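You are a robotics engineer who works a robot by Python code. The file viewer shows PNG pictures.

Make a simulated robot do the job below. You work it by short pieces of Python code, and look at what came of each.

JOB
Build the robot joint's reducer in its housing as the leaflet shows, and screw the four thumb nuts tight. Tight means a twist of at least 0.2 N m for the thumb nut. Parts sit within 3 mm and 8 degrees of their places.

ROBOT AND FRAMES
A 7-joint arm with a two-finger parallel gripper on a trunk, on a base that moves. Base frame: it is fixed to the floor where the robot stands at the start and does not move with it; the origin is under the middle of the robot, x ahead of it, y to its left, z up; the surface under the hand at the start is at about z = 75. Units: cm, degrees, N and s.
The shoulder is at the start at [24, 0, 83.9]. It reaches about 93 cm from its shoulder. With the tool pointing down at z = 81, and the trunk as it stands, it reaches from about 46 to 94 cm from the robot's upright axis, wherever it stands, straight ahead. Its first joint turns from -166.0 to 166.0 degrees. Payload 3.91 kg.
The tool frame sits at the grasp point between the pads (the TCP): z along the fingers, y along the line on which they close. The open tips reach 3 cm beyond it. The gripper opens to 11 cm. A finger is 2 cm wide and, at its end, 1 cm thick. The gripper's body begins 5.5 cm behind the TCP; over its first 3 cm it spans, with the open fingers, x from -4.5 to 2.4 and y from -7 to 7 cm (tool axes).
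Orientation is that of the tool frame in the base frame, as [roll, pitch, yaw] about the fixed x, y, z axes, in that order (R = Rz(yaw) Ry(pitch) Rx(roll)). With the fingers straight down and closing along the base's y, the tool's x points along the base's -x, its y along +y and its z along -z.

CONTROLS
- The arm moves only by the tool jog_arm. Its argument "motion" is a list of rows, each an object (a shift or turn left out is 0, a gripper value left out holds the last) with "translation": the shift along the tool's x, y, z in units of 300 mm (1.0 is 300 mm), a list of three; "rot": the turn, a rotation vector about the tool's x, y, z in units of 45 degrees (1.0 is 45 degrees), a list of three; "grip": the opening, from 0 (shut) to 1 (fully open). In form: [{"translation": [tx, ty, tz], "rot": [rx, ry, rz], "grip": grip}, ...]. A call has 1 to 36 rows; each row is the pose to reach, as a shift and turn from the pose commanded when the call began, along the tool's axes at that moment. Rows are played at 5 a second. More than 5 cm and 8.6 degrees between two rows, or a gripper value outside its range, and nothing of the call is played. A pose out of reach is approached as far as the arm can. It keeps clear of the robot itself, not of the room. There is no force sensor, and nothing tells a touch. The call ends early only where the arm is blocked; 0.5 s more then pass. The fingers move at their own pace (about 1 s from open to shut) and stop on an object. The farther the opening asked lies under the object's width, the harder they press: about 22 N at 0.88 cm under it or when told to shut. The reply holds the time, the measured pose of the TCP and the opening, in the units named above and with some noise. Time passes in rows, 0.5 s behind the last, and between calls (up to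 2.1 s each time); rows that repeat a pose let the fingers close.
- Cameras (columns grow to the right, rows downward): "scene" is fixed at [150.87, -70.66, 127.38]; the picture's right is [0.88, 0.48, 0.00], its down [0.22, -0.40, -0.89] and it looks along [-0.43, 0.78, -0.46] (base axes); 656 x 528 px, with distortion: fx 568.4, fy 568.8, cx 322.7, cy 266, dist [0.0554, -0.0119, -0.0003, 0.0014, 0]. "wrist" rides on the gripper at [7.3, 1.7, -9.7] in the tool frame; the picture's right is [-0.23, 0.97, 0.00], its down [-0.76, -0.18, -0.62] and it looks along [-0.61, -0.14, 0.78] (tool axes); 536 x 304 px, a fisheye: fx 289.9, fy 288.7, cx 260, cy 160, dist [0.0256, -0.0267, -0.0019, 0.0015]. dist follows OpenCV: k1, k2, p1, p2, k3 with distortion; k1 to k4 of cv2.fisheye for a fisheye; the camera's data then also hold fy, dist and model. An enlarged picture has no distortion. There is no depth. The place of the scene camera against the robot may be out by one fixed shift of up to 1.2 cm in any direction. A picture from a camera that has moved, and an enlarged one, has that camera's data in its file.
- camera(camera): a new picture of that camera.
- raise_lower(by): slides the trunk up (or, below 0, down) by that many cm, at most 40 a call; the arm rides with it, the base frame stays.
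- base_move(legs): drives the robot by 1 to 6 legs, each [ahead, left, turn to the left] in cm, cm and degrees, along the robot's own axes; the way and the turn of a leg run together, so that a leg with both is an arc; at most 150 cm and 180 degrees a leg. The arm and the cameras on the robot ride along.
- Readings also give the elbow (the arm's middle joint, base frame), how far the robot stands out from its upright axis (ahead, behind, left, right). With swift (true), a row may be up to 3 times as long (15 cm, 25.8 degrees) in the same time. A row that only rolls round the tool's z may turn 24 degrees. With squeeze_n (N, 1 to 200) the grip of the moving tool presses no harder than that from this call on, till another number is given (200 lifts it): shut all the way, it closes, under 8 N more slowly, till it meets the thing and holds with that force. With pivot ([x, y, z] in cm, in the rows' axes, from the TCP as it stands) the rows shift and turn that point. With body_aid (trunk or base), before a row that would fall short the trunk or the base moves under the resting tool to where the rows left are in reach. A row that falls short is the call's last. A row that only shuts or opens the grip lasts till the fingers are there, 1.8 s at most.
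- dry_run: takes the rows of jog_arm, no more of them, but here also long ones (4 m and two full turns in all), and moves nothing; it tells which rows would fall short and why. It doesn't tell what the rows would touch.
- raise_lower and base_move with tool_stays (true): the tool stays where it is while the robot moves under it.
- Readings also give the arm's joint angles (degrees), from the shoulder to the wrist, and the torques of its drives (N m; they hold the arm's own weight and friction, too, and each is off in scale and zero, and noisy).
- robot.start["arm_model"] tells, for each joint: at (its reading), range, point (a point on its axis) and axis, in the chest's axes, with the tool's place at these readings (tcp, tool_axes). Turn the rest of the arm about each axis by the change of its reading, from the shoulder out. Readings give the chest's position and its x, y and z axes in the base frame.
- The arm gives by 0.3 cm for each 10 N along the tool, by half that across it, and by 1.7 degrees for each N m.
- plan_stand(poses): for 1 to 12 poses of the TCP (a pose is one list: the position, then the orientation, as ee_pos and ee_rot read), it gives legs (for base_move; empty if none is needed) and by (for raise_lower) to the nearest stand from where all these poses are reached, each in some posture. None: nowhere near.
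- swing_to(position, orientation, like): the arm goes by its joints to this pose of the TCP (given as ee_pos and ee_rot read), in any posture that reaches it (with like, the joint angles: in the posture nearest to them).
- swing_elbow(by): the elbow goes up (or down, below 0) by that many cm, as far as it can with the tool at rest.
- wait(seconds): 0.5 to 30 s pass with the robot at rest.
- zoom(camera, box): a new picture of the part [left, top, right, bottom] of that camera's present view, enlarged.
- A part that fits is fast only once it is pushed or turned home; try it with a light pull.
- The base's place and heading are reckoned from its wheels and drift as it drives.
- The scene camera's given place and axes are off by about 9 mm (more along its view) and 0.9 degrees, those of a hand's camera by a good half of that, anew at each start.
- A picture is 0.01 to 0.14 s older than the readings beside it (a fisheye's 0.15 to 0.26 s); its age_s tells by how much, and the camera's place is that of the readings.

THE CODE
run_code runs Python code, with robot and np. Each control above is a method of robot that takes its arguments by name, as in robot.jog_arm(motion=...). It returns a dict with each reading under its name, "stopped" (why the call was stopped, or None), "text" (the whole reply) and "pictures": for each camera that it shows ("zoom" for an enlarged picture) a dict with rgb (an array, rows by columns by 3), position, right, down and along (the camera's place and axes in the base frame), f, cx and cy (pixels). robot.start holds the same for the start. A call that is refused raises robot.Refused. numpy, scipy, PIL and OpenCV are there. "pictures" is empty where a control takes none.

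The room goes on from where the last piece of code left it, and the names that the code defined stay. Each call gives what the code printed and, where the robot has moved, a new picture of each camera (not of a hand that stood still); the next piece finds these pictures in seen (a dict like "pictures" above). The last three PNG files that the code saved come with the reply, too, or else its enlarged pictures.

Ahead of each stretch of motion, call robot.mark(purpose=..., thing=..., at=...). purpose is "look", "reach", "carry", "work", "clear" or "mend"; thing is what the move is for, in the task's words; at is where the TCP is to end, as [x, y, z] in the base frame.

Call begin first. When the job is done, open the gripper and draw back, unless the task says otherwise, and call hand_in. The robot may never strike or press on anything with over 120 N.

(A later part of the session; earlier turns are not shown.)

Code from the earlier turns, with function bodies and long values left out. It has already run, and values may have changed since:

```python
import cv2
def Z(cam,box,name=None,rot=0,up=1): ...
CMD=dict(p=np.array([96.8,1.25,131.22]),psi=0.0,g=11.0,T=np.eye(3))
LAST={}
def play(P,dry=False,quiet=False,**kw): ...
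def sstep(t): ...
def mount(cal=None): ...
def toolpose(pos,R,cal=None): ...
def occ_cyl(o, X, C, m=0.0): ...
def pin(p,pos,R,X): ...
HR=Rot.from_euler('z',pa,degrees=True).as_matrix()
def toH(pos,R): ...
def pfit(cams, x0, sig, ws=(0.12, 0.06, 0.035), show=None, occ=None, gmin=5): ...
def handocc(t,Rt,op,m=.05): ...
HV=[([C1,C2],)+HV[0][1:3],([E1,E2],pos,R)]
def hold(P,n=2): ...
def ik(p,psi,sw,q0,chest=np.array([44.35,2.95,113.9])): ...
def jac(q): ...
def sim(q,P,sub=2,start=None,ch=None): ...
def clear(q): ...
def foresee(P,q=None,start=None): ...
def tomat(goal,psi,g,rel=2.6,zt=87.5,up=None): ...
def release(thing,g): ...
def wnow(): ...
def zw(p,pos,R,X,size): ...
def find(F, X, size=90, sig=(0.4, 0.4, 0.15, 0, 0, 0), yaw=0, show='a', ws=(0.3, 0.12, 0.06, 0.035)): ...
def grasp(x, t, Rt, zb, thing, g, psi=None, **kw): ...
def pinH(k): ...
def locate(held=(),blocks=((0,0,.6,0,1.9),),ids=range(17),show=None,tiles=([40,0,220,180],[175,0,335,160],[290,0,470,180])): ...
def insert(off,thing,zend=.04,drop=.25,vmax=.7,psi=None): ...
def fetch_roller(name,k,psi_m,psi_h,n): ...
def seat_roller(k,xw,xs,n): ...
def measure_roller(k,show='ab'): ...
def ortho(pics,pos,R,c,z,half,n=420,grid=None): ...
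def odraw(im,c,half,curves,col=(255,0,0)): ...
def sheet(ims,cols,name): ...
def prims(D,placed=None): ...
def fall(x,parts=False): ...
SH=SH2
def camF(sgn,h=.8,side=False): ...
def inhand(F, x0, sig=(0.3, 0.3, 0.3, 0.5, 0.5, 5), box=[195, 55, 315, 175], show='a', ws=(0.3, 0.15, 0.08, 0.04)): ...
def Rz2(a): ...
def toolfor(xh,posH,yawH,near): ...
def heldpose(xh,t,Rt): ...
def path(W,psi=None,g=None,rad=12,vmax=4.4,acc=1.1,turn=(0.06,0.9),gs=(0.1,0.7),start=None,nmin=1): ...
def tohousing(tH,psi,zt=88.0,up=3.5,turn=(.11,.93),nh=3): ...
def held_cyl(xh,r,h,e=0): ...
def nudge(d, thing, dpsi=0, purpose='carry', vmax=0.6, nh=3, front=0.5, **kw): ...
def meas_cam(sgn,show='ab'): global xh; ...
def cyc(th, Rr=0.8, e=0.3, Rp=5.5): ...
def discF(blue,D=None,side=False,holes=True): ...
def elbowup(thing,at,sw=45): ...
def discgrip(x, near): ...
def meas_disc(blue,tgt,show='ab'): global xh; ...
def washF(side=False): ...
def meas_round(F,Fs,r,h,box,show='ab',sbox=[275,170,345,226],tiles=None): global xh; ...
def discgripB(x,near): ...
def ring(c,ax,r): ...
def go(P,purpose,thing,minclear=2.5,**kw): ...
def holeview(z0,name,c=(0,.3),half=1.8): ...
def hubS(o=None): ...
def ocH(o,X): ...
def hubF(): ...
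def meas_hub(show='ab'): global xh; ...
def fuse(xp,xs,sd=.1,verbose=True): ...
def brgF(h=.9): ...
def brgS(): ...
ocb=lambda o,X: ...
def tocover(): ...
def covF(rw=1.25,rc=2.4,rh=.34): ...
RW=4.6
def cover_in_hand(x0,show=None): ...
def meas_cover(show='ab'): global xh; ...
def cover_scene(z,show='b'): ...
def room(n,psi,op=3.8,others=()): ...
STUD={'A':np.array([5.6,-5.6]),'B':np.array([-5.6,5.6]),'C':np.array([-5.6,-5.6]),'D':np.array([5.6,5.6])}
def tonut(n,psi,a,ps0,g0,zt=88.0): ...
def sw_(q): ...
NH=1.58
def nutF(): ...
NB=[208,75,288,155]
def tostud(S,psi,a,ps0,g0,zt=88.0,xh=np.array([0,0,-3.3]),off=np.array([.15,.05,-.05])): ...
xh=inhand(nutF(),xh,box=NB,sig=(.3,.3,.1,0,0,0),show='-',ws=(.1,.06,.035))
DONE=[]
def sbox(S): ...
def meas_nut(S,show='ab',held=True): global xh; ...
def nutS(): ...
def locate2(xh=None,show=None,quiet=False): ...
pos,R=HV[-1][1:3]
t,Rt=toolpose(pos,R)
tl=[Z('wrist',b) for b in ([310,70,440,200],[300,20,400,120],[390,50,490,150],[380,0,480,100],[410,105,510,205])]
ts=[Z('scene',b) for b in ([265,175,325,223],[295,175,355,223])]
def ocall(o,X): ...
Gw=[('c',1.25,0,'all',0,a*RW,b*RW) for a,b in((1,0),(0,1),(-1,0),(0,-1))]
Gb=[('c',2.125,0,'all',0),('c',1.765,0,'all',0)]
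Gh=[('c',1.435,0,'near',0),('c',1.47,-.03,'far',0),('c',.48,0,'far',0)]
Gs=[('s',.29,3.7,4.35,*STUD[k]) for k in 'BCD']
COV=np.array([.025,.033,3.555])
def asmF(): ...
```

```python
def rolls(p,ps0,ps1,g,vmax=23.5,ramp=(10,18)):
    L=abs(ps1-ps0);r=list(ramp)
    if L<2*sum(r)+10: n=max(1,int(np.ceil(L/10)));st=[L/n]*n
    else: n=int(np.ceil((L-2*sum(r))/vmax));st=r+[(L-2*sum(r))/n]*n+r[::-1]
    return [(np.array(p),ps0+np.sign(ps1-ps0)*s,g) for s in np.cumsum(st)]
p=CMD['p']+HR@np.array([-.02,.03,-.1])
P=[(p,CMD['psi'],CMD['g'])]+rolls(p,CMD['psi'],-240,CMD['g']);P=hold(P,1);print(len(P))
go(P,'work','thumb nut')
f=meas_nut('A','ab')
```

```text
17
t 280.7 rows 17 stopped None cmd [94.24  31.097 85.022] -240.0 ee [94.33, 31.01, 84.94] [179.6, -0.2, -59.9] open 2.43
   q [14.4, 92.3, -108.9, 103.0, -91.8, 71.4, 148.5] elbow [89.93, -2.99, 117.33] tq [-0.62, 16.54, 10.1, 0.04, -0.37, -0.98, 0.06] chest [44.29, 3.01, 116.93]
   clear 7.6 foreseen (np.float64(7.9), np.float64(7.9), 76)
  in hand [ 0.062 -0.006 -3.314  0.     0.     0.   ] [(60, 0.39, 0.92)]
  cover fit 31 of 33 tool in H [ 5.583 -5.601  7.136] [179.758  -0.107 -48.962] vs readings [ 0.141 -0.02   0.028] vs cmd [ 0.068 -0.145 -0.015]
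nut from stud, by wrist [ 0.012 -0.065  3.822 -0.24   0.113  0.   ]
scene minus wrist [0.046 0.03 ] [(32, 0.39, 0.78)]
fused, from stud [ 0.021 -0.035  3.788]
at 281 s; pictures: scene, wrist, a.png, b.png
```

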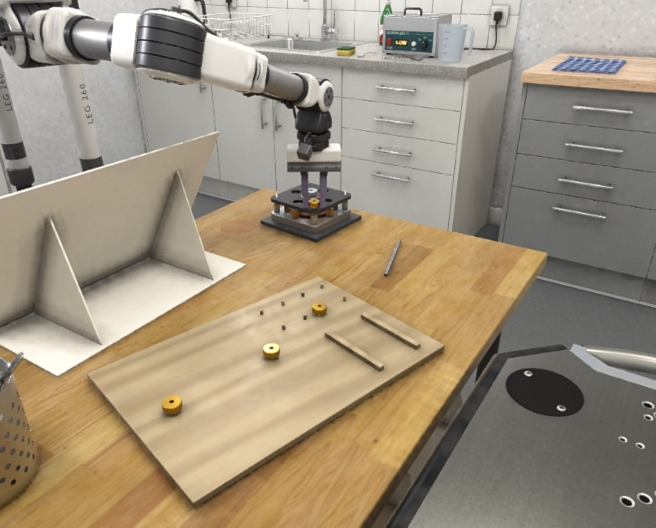

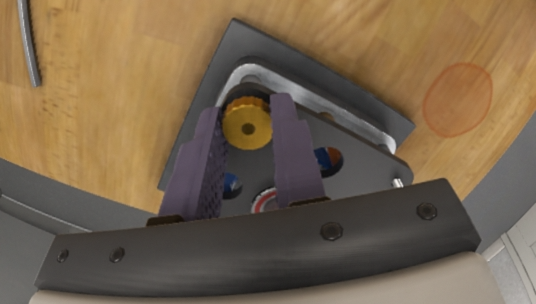

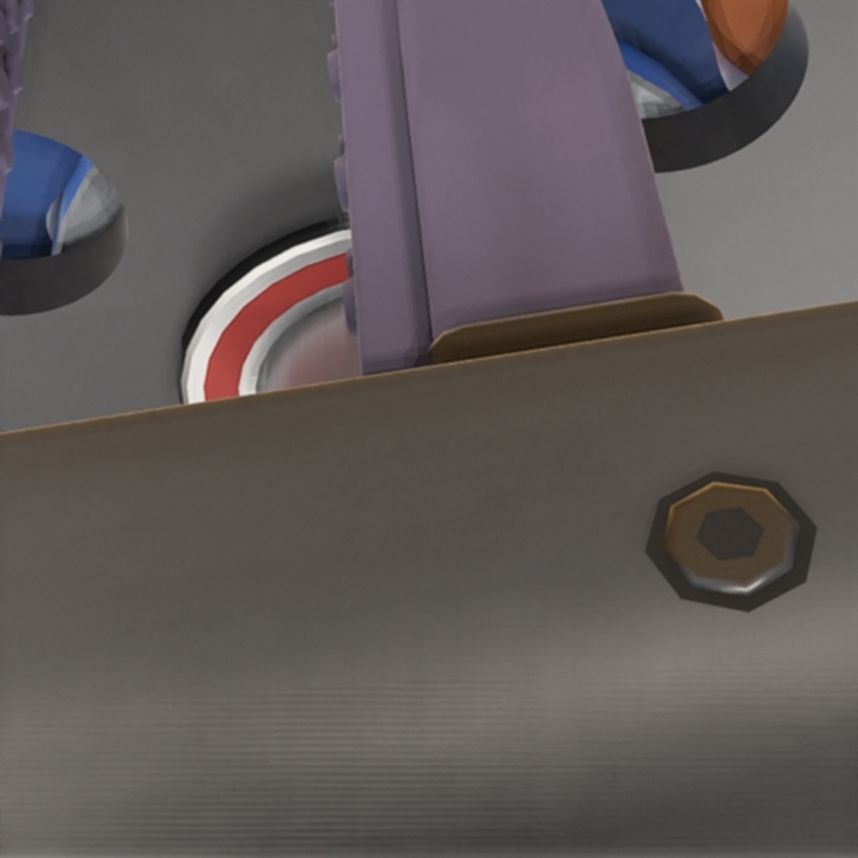

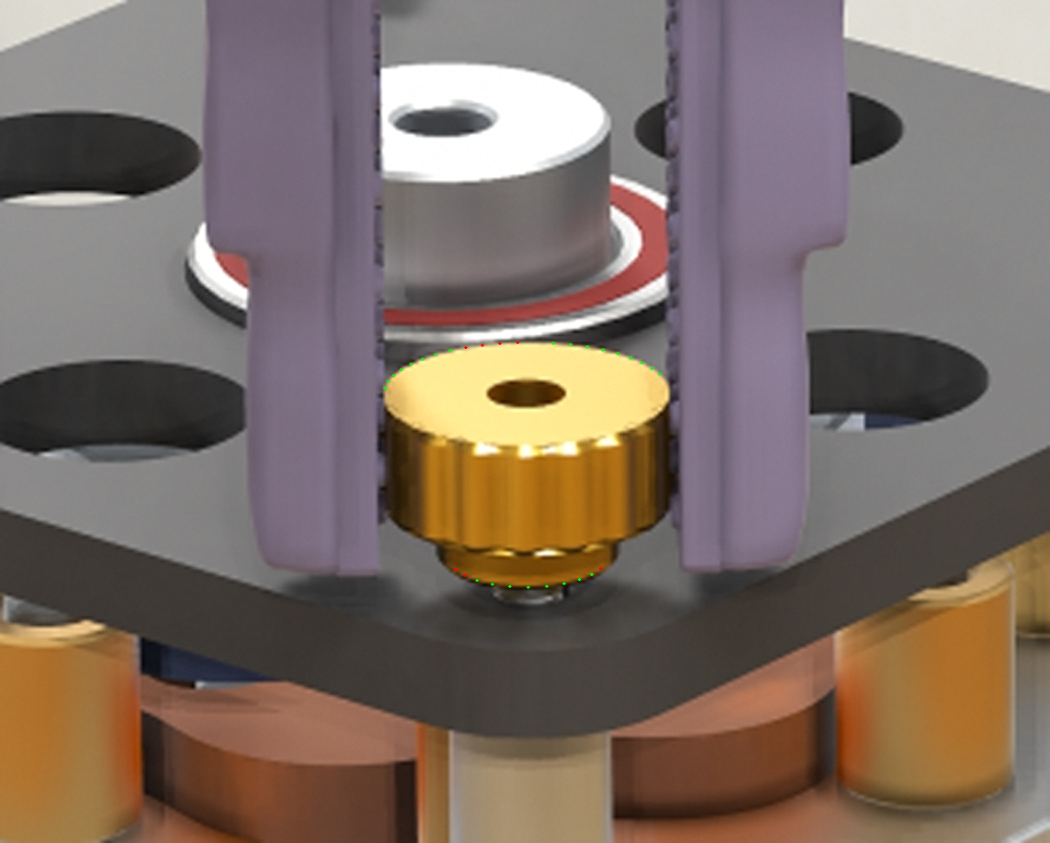

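```python
def nutz(S,z0,show='b',F=None):
    p,pos,R=wnow();pos,R=toH(pos,R);t,Rt=toolpose(pos,R);t=np.r_[STUD[S],t[2]];hoc=handocc(t,Rt,LAST['opening'],.08);zs=Z('scene',sbox(S))
    x,st=pfit([(zs,*SH,F or [('c',.333,NH,'all',0),('c',1.213,NH,'far',0)],1)],np.r_[STUD[S],z0,0,0,0],[.01,.01,.2,0,0,0],occ=hoc,show=show,ws=(.1,.06,.04))
    print('nut bottom',round(x[2],3),'gap',round(x[2]-COV[2],3),x[:2]-STUD[S],st);return x[2]
z1=nutz('A',3.79,'-')
GO,GC=3.4,1.4
def cycle(ps_hi,ps_lo,dz=None,d=(0,0),check=True):
    p=CMD['p'].copy();ps=CMD['psi'];P=[(p,ps,GO)];p=p+HR@np.r_[d,0]
    P+=[(p,ps+8,GO)]+rolls(p,ps+8,ps_hi,GO,ramp=(17,))[:]+[(p,ps_hi,GC)]
    p2=p-[0,0,(ps_hi-ps_lo)/3600 if dz is None else dz]
    P+=[(p2,ps_hi-8,GC)]+rolls(p2,ps_hi-8,ps_lo,GC,ramp=(17,))
    return P
P=hold(cycle(62,-242,d=(-.0,.02)),1);print(len(P),[round(r[1]) for r in P])
go(P,'work','thumb nut')
z2=nutz('A',z1-.085);xh=inhand(nutF(),xh,box=NB,sig=(.3,.3,.1,0,0,0),show='a',ws=(.1,.06,.035))
```

```text
nut bottom 3.769 gap 0.214 [0.018 0.001] [(44, 0.13, 1.0)]
33 [-240, -232, -215, -193, -172, -150, -128, -107, -85, -63, -42, -20, 2, 23, 45, 62, 62, 54, 37, 15, -7, -28, -50, -72, -94, -116, -138, -160, -181, -203, -225, -242, -242]
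t 288.5 rows 33 stopped None cmd [94.244 31.117 84.938] -242.0 ee [94.25, 31.06, 85.08] [179.8, -0.1, -62.4] open 2.43
   q [14.5, 92.3, -108.6, 103.1, -91.9, 71.5, 150.9] elbow [90.17, -2.99, 117.34] tq [-0.87, 15.65, 9.7, -0.09, 0.02, -0.65, 0.07] chest [44.29, 3.01, 116.93]
   clear 8.0 foreseen (np.float64(7.8), np.float64(7.8), 76)
nut bottom 3.685 gap 0.13 [0.017 0.001] [(46, 0.12, 1.0)]
  in hand [ 0.118 -0.003 -3.548  0.     0.     0.   ] [(61, 0.37, 0.97)]
at 289 s; pictures: scene, wrist, b.png, a.png
```

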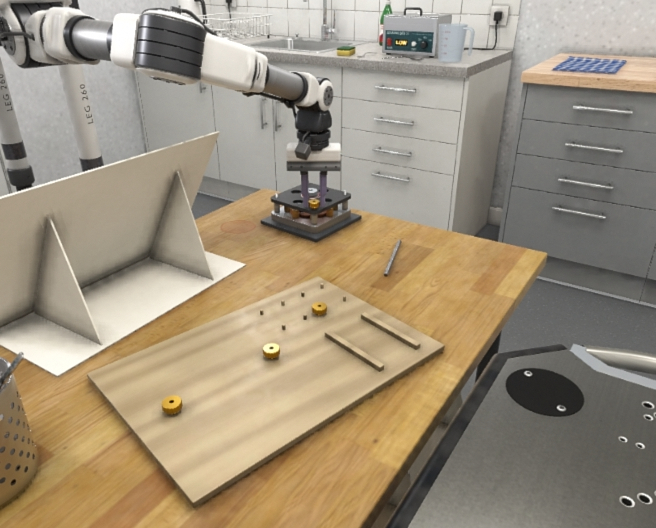

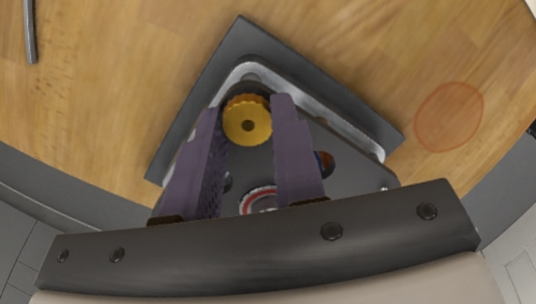

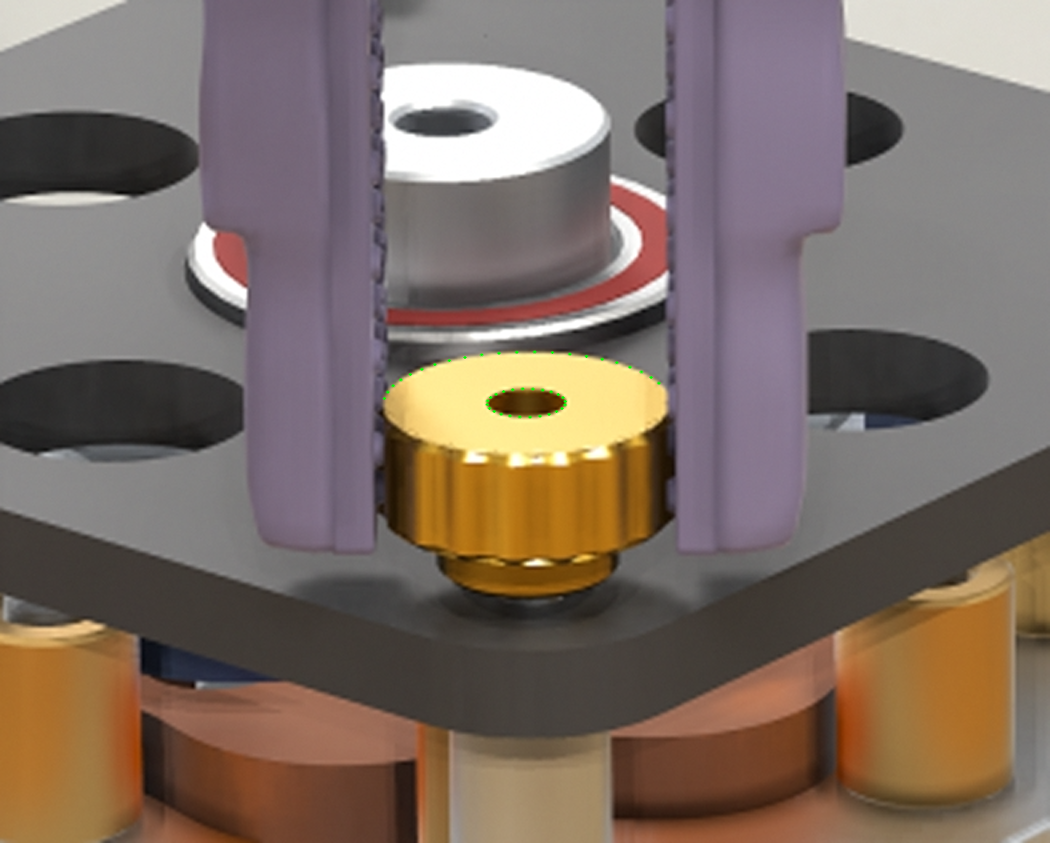

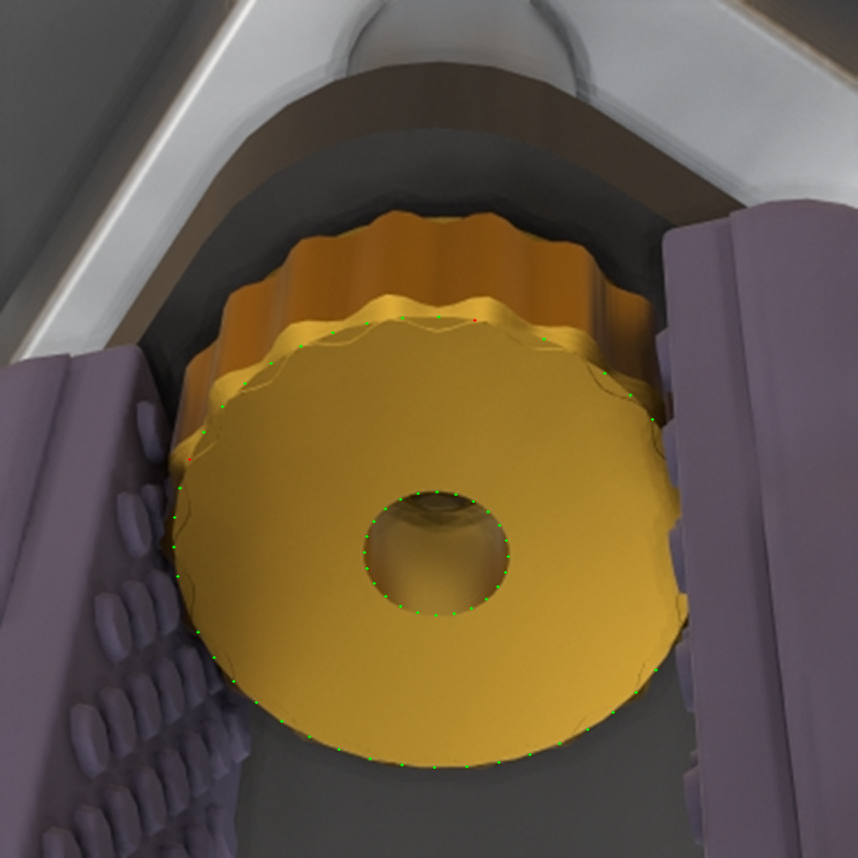

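```python
def cycle(ps_hi,ps_lo,dz=None,d=(0,0,0),vmax=23.5):
    p=CMD['p'].copy();ps=CMD['psi'];P=[(p,ps,GO)];p=p+HR@np.array(d,float)
    P+=[(p,ps+8,GO)]+rolls(p,ps+8,ps_hi,GO,ramp=(17,))[:]+[(p,ps_hi,GC)]
    p2=p-[0,0,(ps_hi-ps_lo)/3600 if dz is None else dz]
    P+=[(p2,ps_hi-8,GC)]+rolls(p2,ps_hi-8,ps_lo,GC,ramp=(17,),vmax=vmax)
    return P
P=hold(cycle(62,-242,d=(.02,-.03,-.15)),1)
go(P,'work','thumb nut')
z3=nutz('A',z2-.085);xh=inhand(nutF(),xh+[0,0,.1,0,0,0],box=NB,sig=(.3,.3,.2,0,0,0),show='a',ws=(.15,.1,.06,.035))
```

```text
t 296.4 rows 33 stopped None cmd [94.258 31.083 84.703] -242.0 ee [94.37, 30.92, 84.96] [179.9, 0.0, -61.8] open 2.43
   q [14.5, 92.1, -108.8, 103.0, -92.1, 71.4, 150.2] elbow [90.47, -2.97, 117.16] tq [1.35, 15.9, 9.23, -0.82, -0.47, -0.18, 0.11] chest [44.29, 3.04, 116.93]
   clear 7.9 foreseen (np.float64(7.8), np.float64(7.8), 76)
nut bottom 3.601 gap 0.046 [0.017 0.001] [(47, 0.09, 1.0)]
  in hand [ 0.081 -0.004 -3.391  0.     0.     0.   ] [(59, 0.36, 0.97)]
at 296 s; pictures: scene, wrist, b.png, a.png
```

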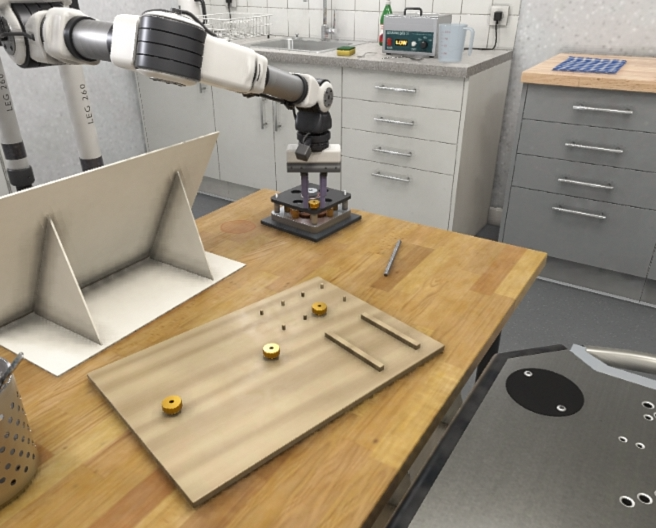

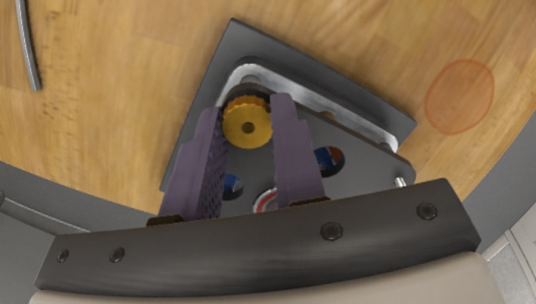

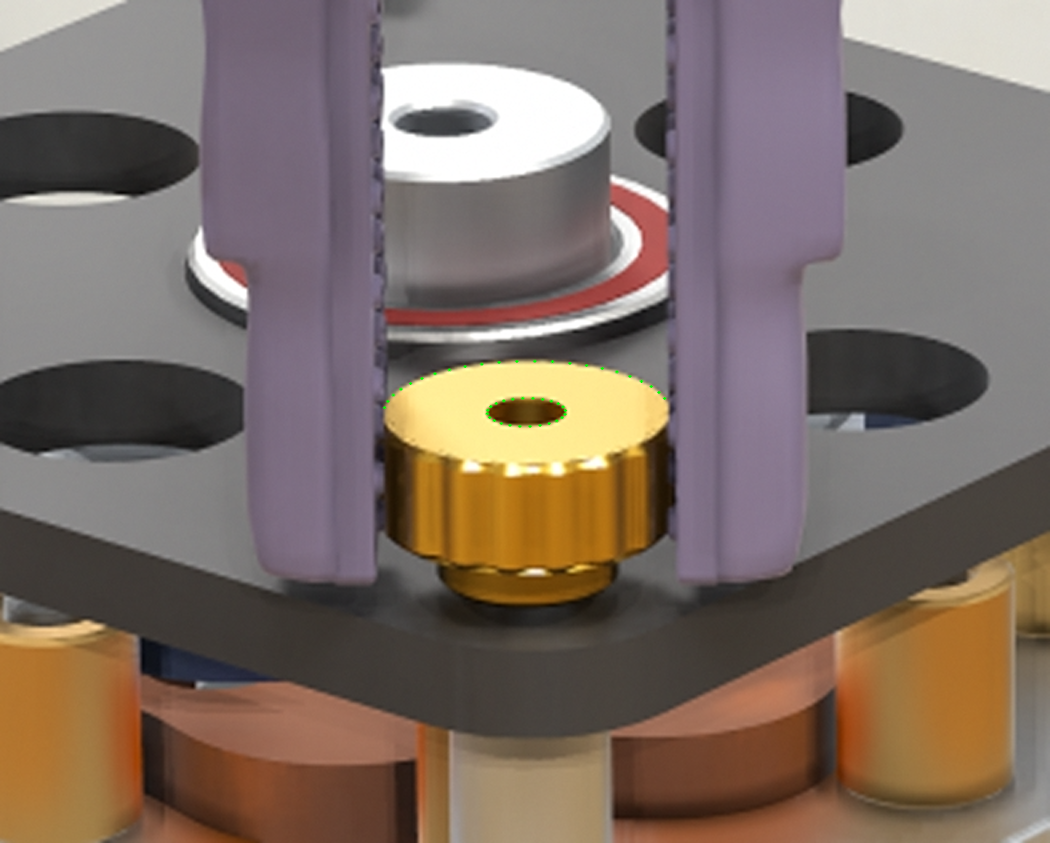

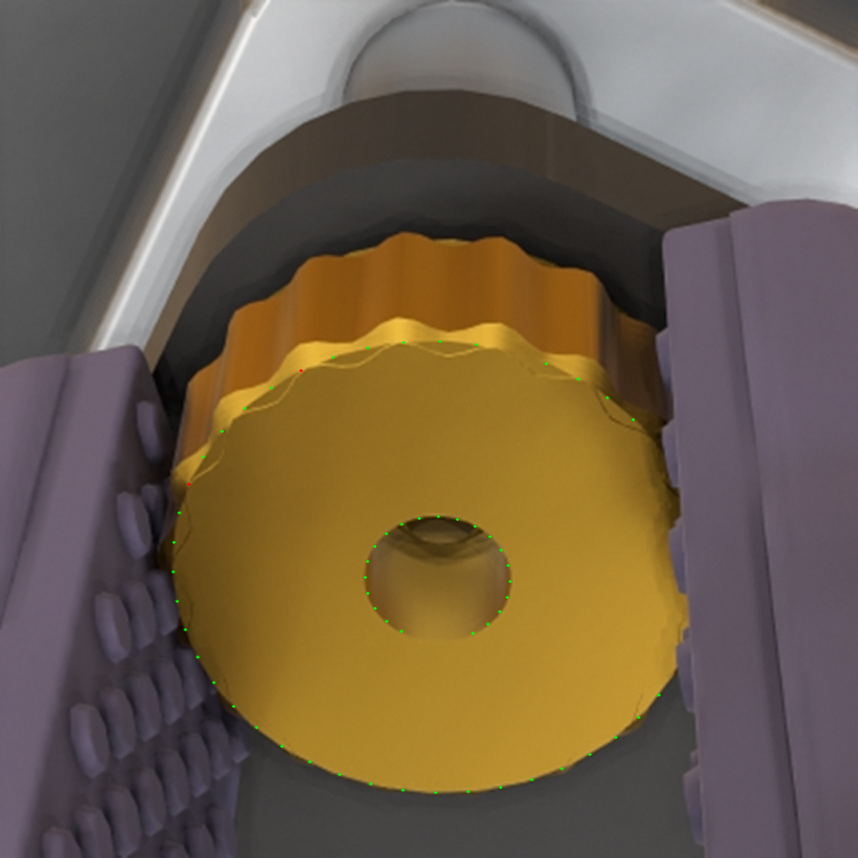

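```python
def tq7(n=6):
    v=[]
    for i in range(n):
        r=robot.camera(camera='scene')
        if 'joint torques' in r: v.append(r['joint torques'][6])
    return np.round(v,2)
print('free',tq7())
P=hold(cycle(62,-110,d=(0,0,-.03)),1)
go(P,'work','thumb nut');print(tq7())
z4=nutz('A',z3-.045);xh=inhand(nutF(),xh,box=NB,sig=(.3,.3,.2,0,0,0),show='a',ws=(.15,.1,.06,.035))
```

```text
free []
t 302.9 rows 27 stopped None cmd [94.258 31.083 84.625] -110.0 ee [94.35, 30.95, 84.79] [-180.0, 0.3, 70.0] open 2.43
   q [14.2, 93.2, -110.0, 103.0, -91.2, 70.2, 18.5] elbow [90.04, -2.58, 117.76] tq [-0.57, 16.07, 11.37, -0.26, -0.45, -1.58, 0.13] chest [44.27, 3.0, 116.95]
   clear 8.1 foreseen (np.float64(7.8), np.float64(8.1), 75)
[]
nut bottom 3.555 gap 0.0 [0.015 0.001] [(23, 0.22, 0.96)]
  in hand [ 0.12  -0.001 -3.363  0.     0.     0.   ] [(59, 0.36, 0.71)]
at 303 s; pictures: scene, wrist, b.png, a.png
```

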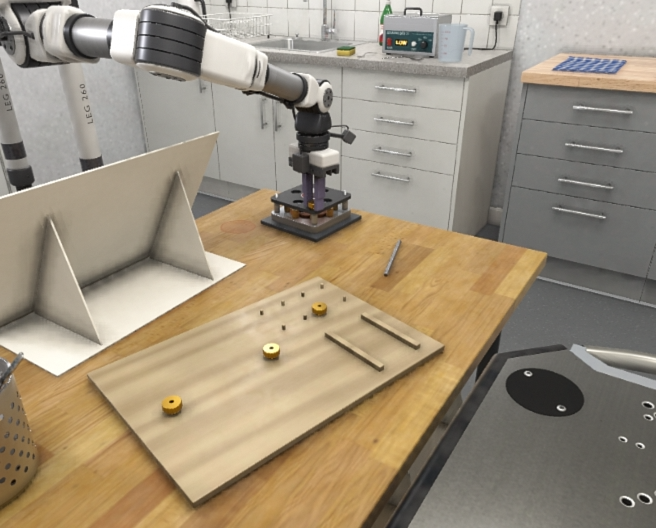

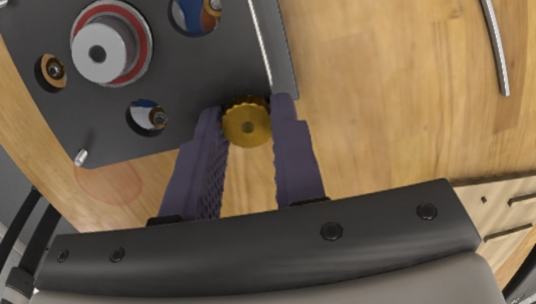

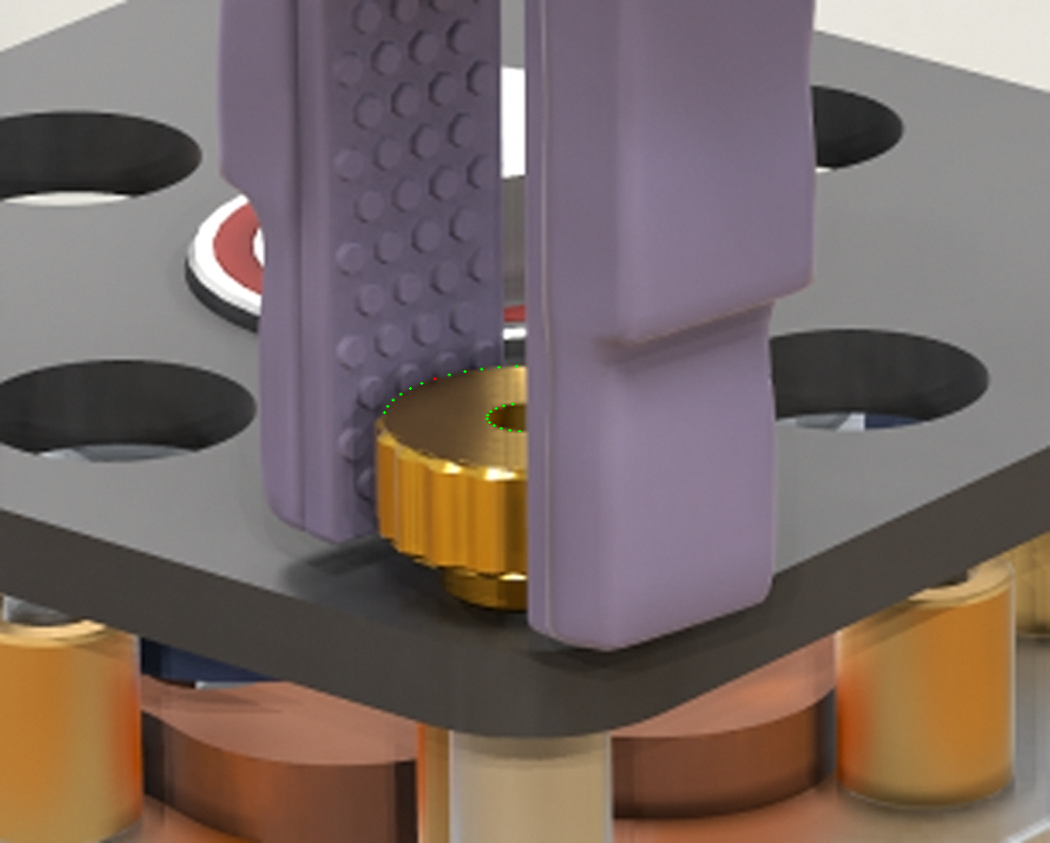

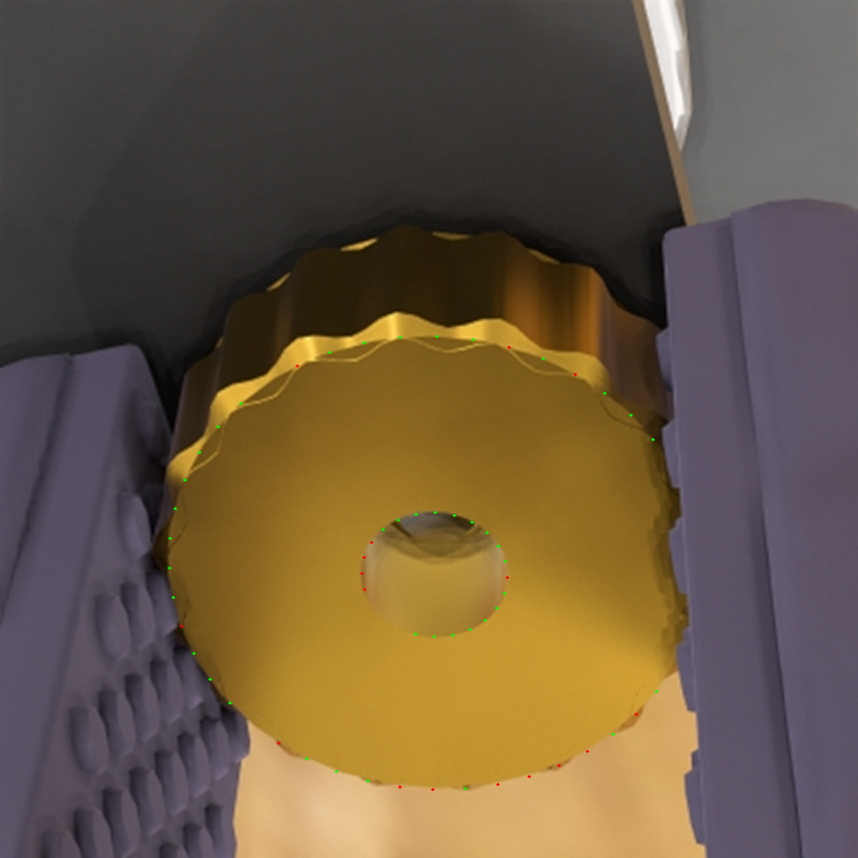

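```python
def twist(d,n=None):
    n=n or max(2,int(np.ceil(d/14)));u=sstep(np.arange(1,n+1)/n)*.4+.6*np.arange(1,n+1)/n
    robot.mark(purpose='work',thing='thumb nut',at=CMD['p'].round(1).tolist())
    r=play([(CMD['p'],CMD['psi']-d*k,CMD['g']) for k in u],quiet=True)
    print('psi',round(CMD['psi'],1),'yaw read',r['ee_rot'][2],'q7',r['joint angles'][6],'tq',r['joint torques'],'open',r['opening']);return r['joint torques'][6]
for i in range(3):
    if twist(44)>.25: break
z5=nutz('A',z4-.02);xh=inhand(nutF(),xh,box=NB,sig=(.3,.3,.2,0,0,0),show='a',ws=(.15,.1,.06,.035))
```

```text
psi -154.0 yaw read 26.0 q7 62.4 tq [0.14, 16.33, 10.95, -1.04, -0.38, -1.05, 0.07] open 2.43
psi -198.0 yaw read -18.3 q7 106.7 tq [0.8, 16.91, 10.4, -1.17, -0.71, -0.39, 0.17] open 2.43
psi -242.0 yaw read -62.3 q7 150.8 tq [1.12, 17.26, 9.75, -1.23, -0.65, -0.48, 0.06] open 2.43
nut bottom 3.518 gap -0.037 [0.018 0.001] [(46, 0.07, 1.0)]
  in hand [ 0.12  -0.01  -3.336  0.     0.     0.   ] [(59, 0.39, 0.97)]
at 307 s; pictures: scene, wrist, b.png, a.png
```

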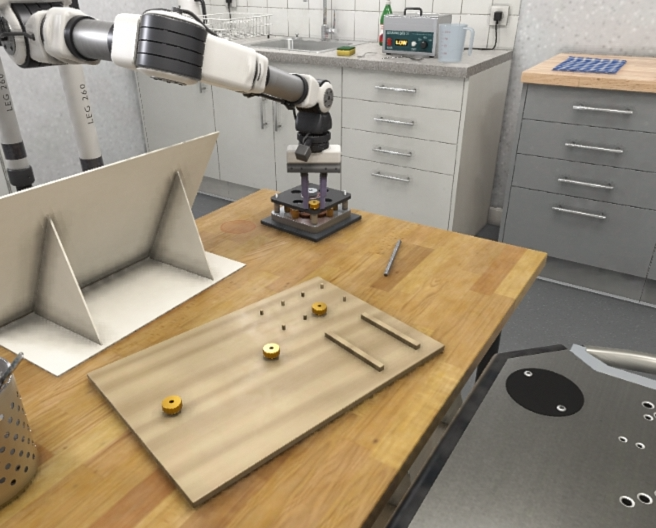

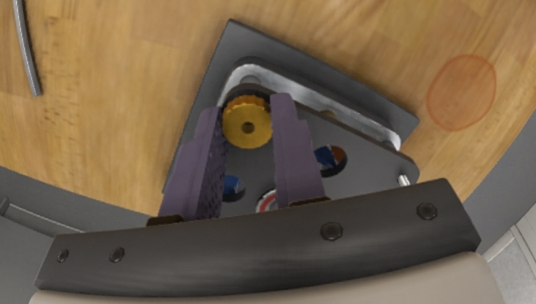

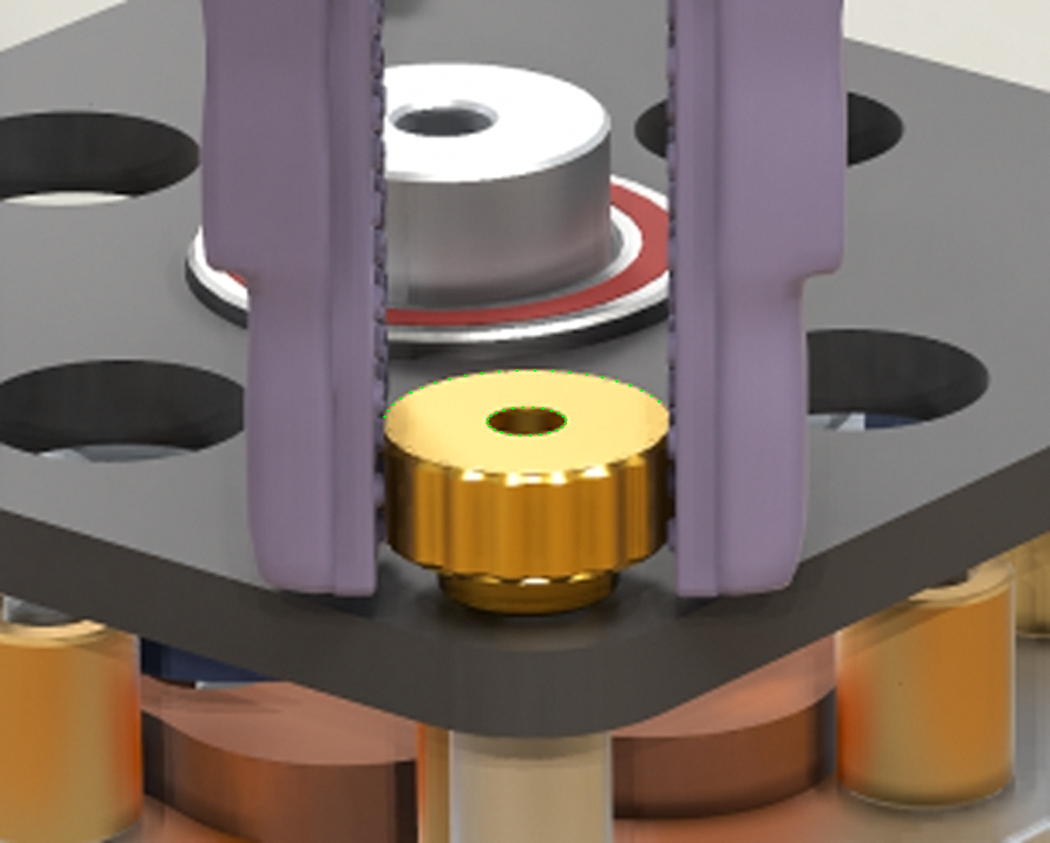

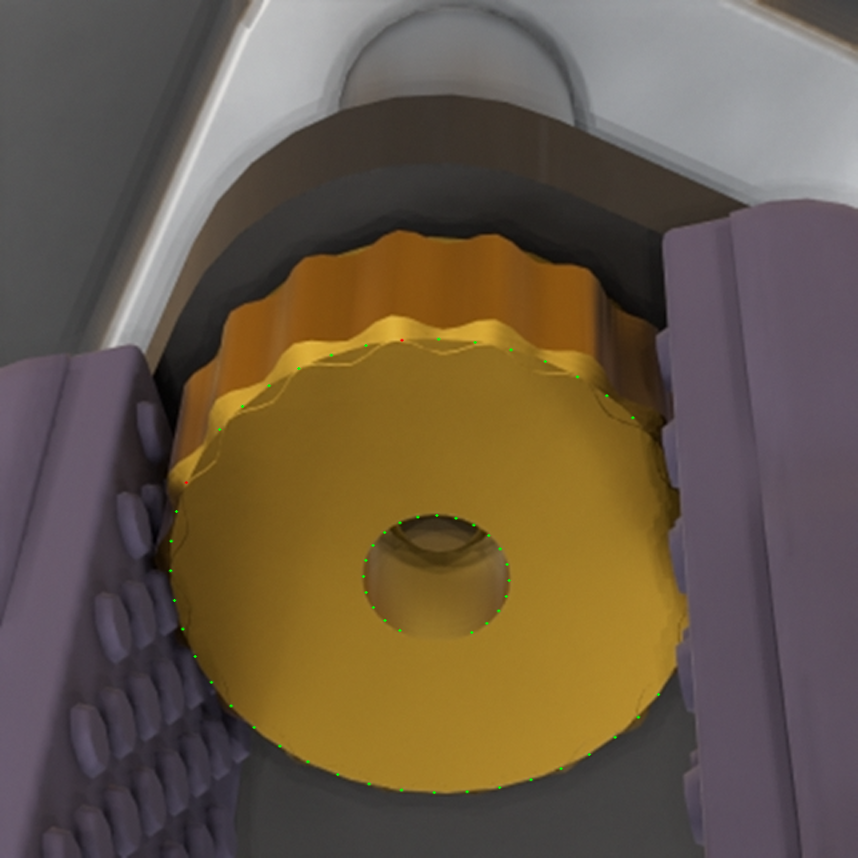

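```python
zs=Z('scene',sbox('A'));top=z5+NH
for r in (.75,.72,.69):
    x,st=pfit([(zs,*SH,[('c',r,0,'near',0)],1)],np.r_[STUD['A']+[.018,0],3.63,0,0,0],[0,0,.2,0,0,0],show='a' if r==.75 else None,ws=(.08,.05,.03),gmin=3);print(r,x[2],top-x[2],st)
x,st=pfit([(zs,*SH,Gw,1)],np.r_[COV,0,0,0],[0,0,.2,0,0,0],ws=(.08,.05,.03),occ=lambda o,X:np.abs((X-[5.6,-5.6,0])@SH[1][0])<2.9);print(x,st)
```

```text
0.75 3.653319910680442 1.4450837367412417 [(15, 0.32, 0.73)]
0.72 3.639198602533333 1.4592050448883507 [(12, 0.45, 0.83)]
0.69 3.624126180210672 1.4742774672110115 [(12, 0.43, 0.83)]
[0.025 0.033 3.553 0.    0.    0.   ] [(90, 0.2, 0.98)]
at 307 s; pictures: a.png
```

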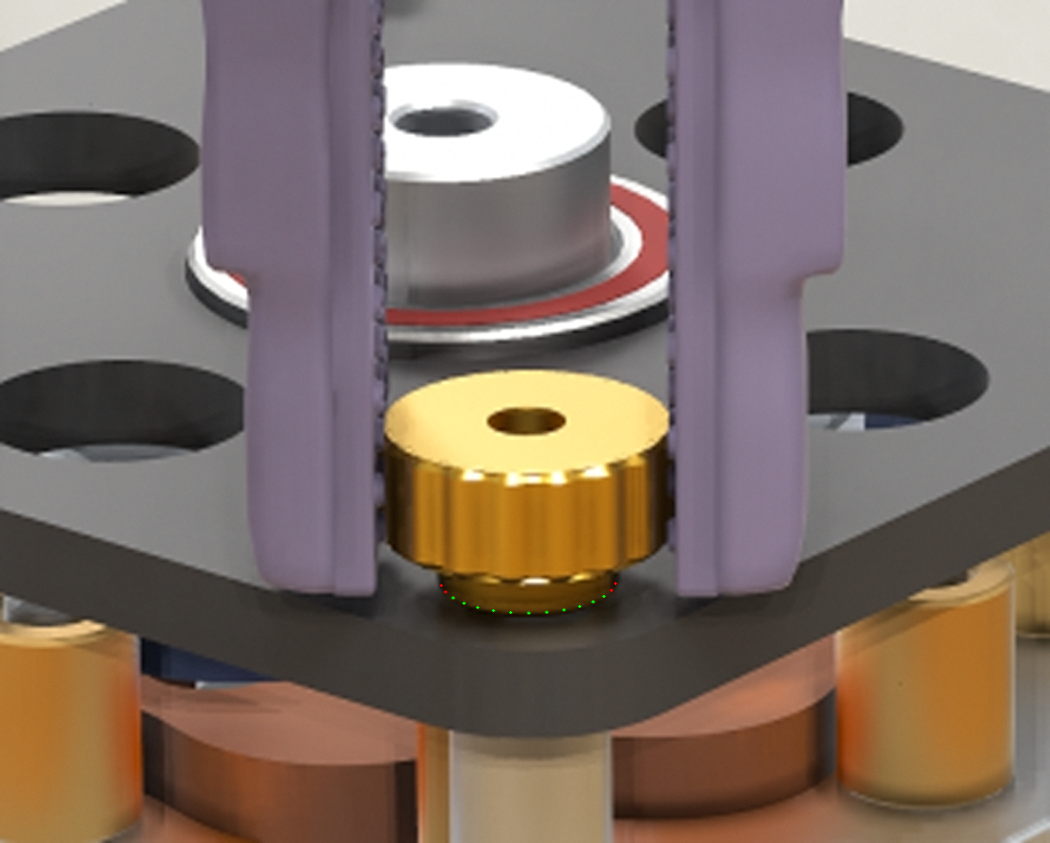

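```python
P=cycle(62,-90,d=(0,0,.02));go(P,'work','thumb nut')
tq=LAST['joint torques'][6]
while tq<.25 and CMD['psi']>-215: tq=twist(30)
z6=nutz('A',z5-.045);xh=inhand(nutF(),xh,box=NB,sig=(.3,.3,.2,0,0,0),show='a',ws=(.15,.1,.06,.035))
```

```text
t 313.9 rows 25 stopped None cmd [94.258 31.083 84.603] -90.0 ee [94.46, 30.84, 84.87] [180.0, 0.1, 89.6] open 2.43
   q [14.2, 93.3, -110.0, 103.2, -91.3, 70.0, -1.1] elbow [90.17, -2.64, 117.89] tq [-0.71, 14.71, 10.53, 0.53, 0.06, -1.36, 0.11] chest [44.3, 3.01, 116.93]
   clear 8.1 foreseen (np.float64(7.9), np.float64(8.2), 74)
psi -120.0 yaw read 59.6 q7 28.8 tq [-0.48, 15.99, 11.27, 0.69, -0.37, -1.42, 0.08] open 2.43
psi -150.0 yaw read 29.7 q7 58.8 tq [0.08, 15.57, 10.01, -1.09, -0.51, -1.07, 0.11] open 2.43
psi -180.0 yaw read 0.0 q7 88.5 tq [-0.48, 15.46, 9.83, -1.11, -0.42, -0.9, 0.21] open 2.43
psi -210.0 yaw read -29.7 q7 118.1 tq [-0.52, 15.22, 9.64, 0.16, -0.05, -0.68, 0.32] open 2.43
nut bottom 3.456 gap -0.099 [0.017 0.001] [(37, 0.14, 0.97)]
  in hand [ 0.079 -0.014 -3.388  0.     0.     0.   ] [(60, 0.43, 0.92)]
at 318 s; pictures: scene, wrist, b.png, a.png
```

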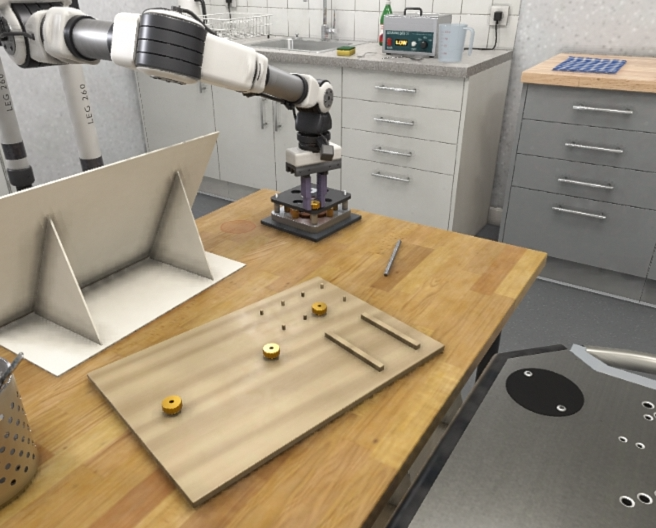

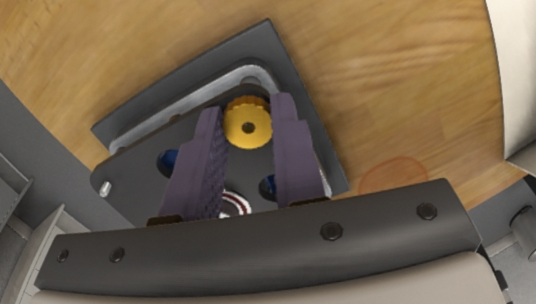

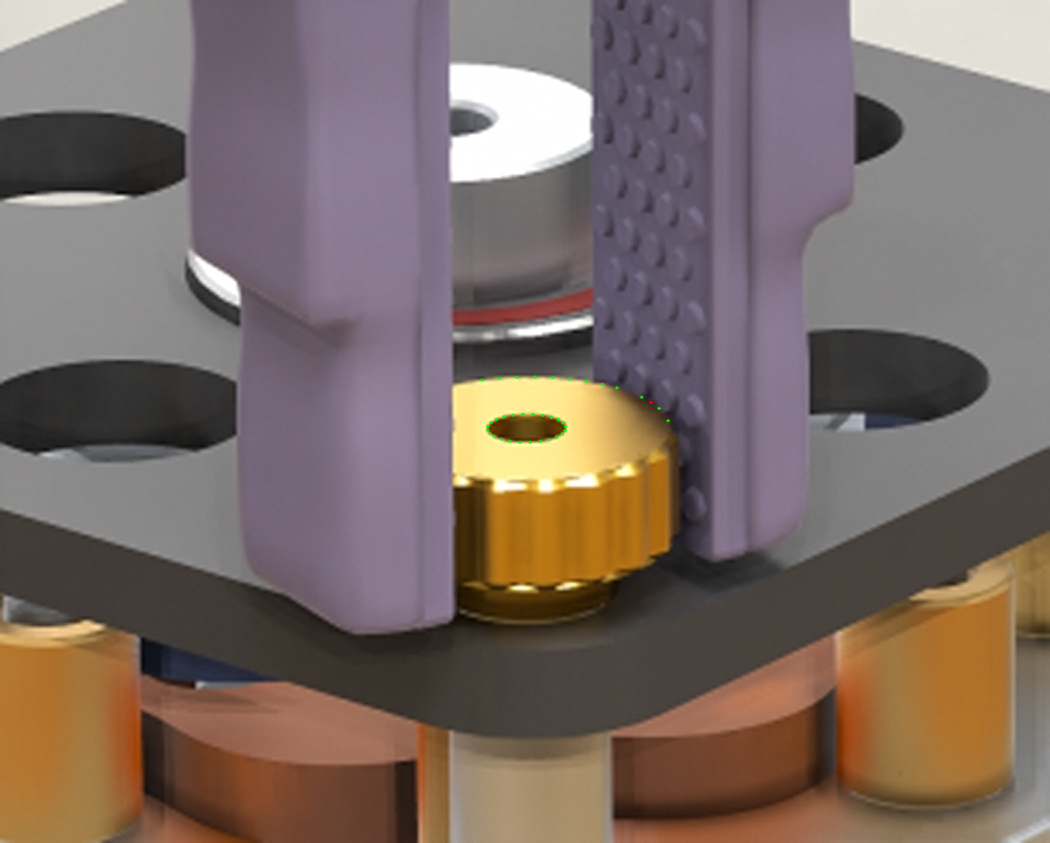

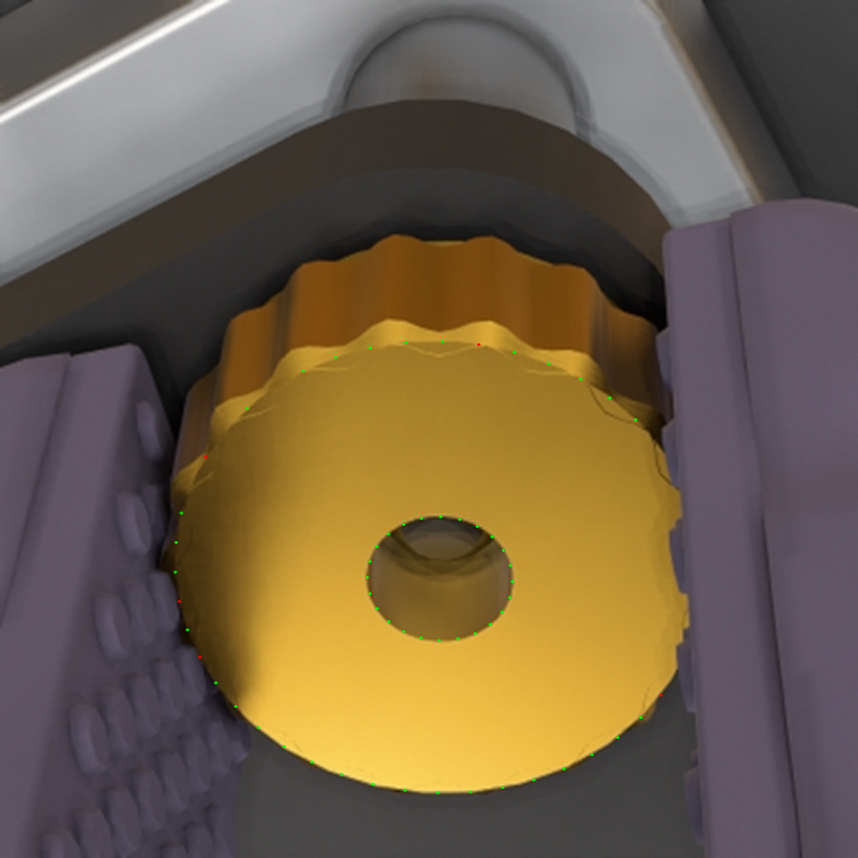

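```python
def knurl():
    # phase of the 18 ridges in the hand's frame, from the near rim
    c,Rm=mount();U=np.diag([1.,-1,-1]);z=Z('wrist',NB);a=np.radians(np.arange(-50,50.1,1.));out=[]
    g=cv2.GaussianBlur(z['rgb'].astype(np.float32),(0,0),1)
    rr=np.linspace(1.12,1.45,60);e=[]
    for b in a:
        uv=pin(z,U@c,Rm@U,xh[:3]+np.c_[rr*np.cos(b),rr*np.sin(b),np.full(60,NH-.93)]).astype(np.float32)
        v=cv2.remap(g,uv[None,:,0],uv[None,:,1],cv2.INTER_LINEAR)[0];s=(v[:,0]-v[:,2])/(v.sum(1)+10);k=np.where(s>.2)[0];e.append(rr[k[-1]] if len(k) else np.nan)
    e=np.array(e);ok=np.isfinite(e);A=np.c_[np.cos(18*a),np.sin(18*a),np.ones(len(a)),a,a*a][ok];w=np.linalg.lstsq(A,e[ok],rcond=None)[0]
    return round(np.degrees(np.arctan2(w[1],w[0]))/18,1),round(np.hypot(*w[:2]),3)
print(knurl())
for i in range(2): twist(15);print(knurl())
z7=nutz('A',z6);xh=inhand(nutF(),xh,box=NB,sig=(.3,.3,.2,0,0,0),show='a',ws=(.15,.1,.06,.035))
```

```text
(np.float64(-4.0), np.float64(0.026))
psi -225.0 yaw read -44.7 q7 133.4 tq [-0.63, 15.21, 9.62, -0.14, 0.01, -0.61, 0.25] open 2.43
(np.float64(-2.7), np.float64(0.027))
psi -240.0 yaw read -59.8 q7 148.3 tq [0.49, 15.72, 9.54, -0.83, -0.28, -0.31, 0.28] open 2.44
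(np.float64(-1.3), np.float64(0.026))
nut bottom 3.453 gap -0.102 [0.018 0.001] [(47, 0.11, 1.0)]
  in hand [ 0.072 -0.002 -3.415  0.     0.     0.   ] [(63, 0.35, 0.97)]
at 319 s; pictures: scene, wrist, b.png, a.png
```

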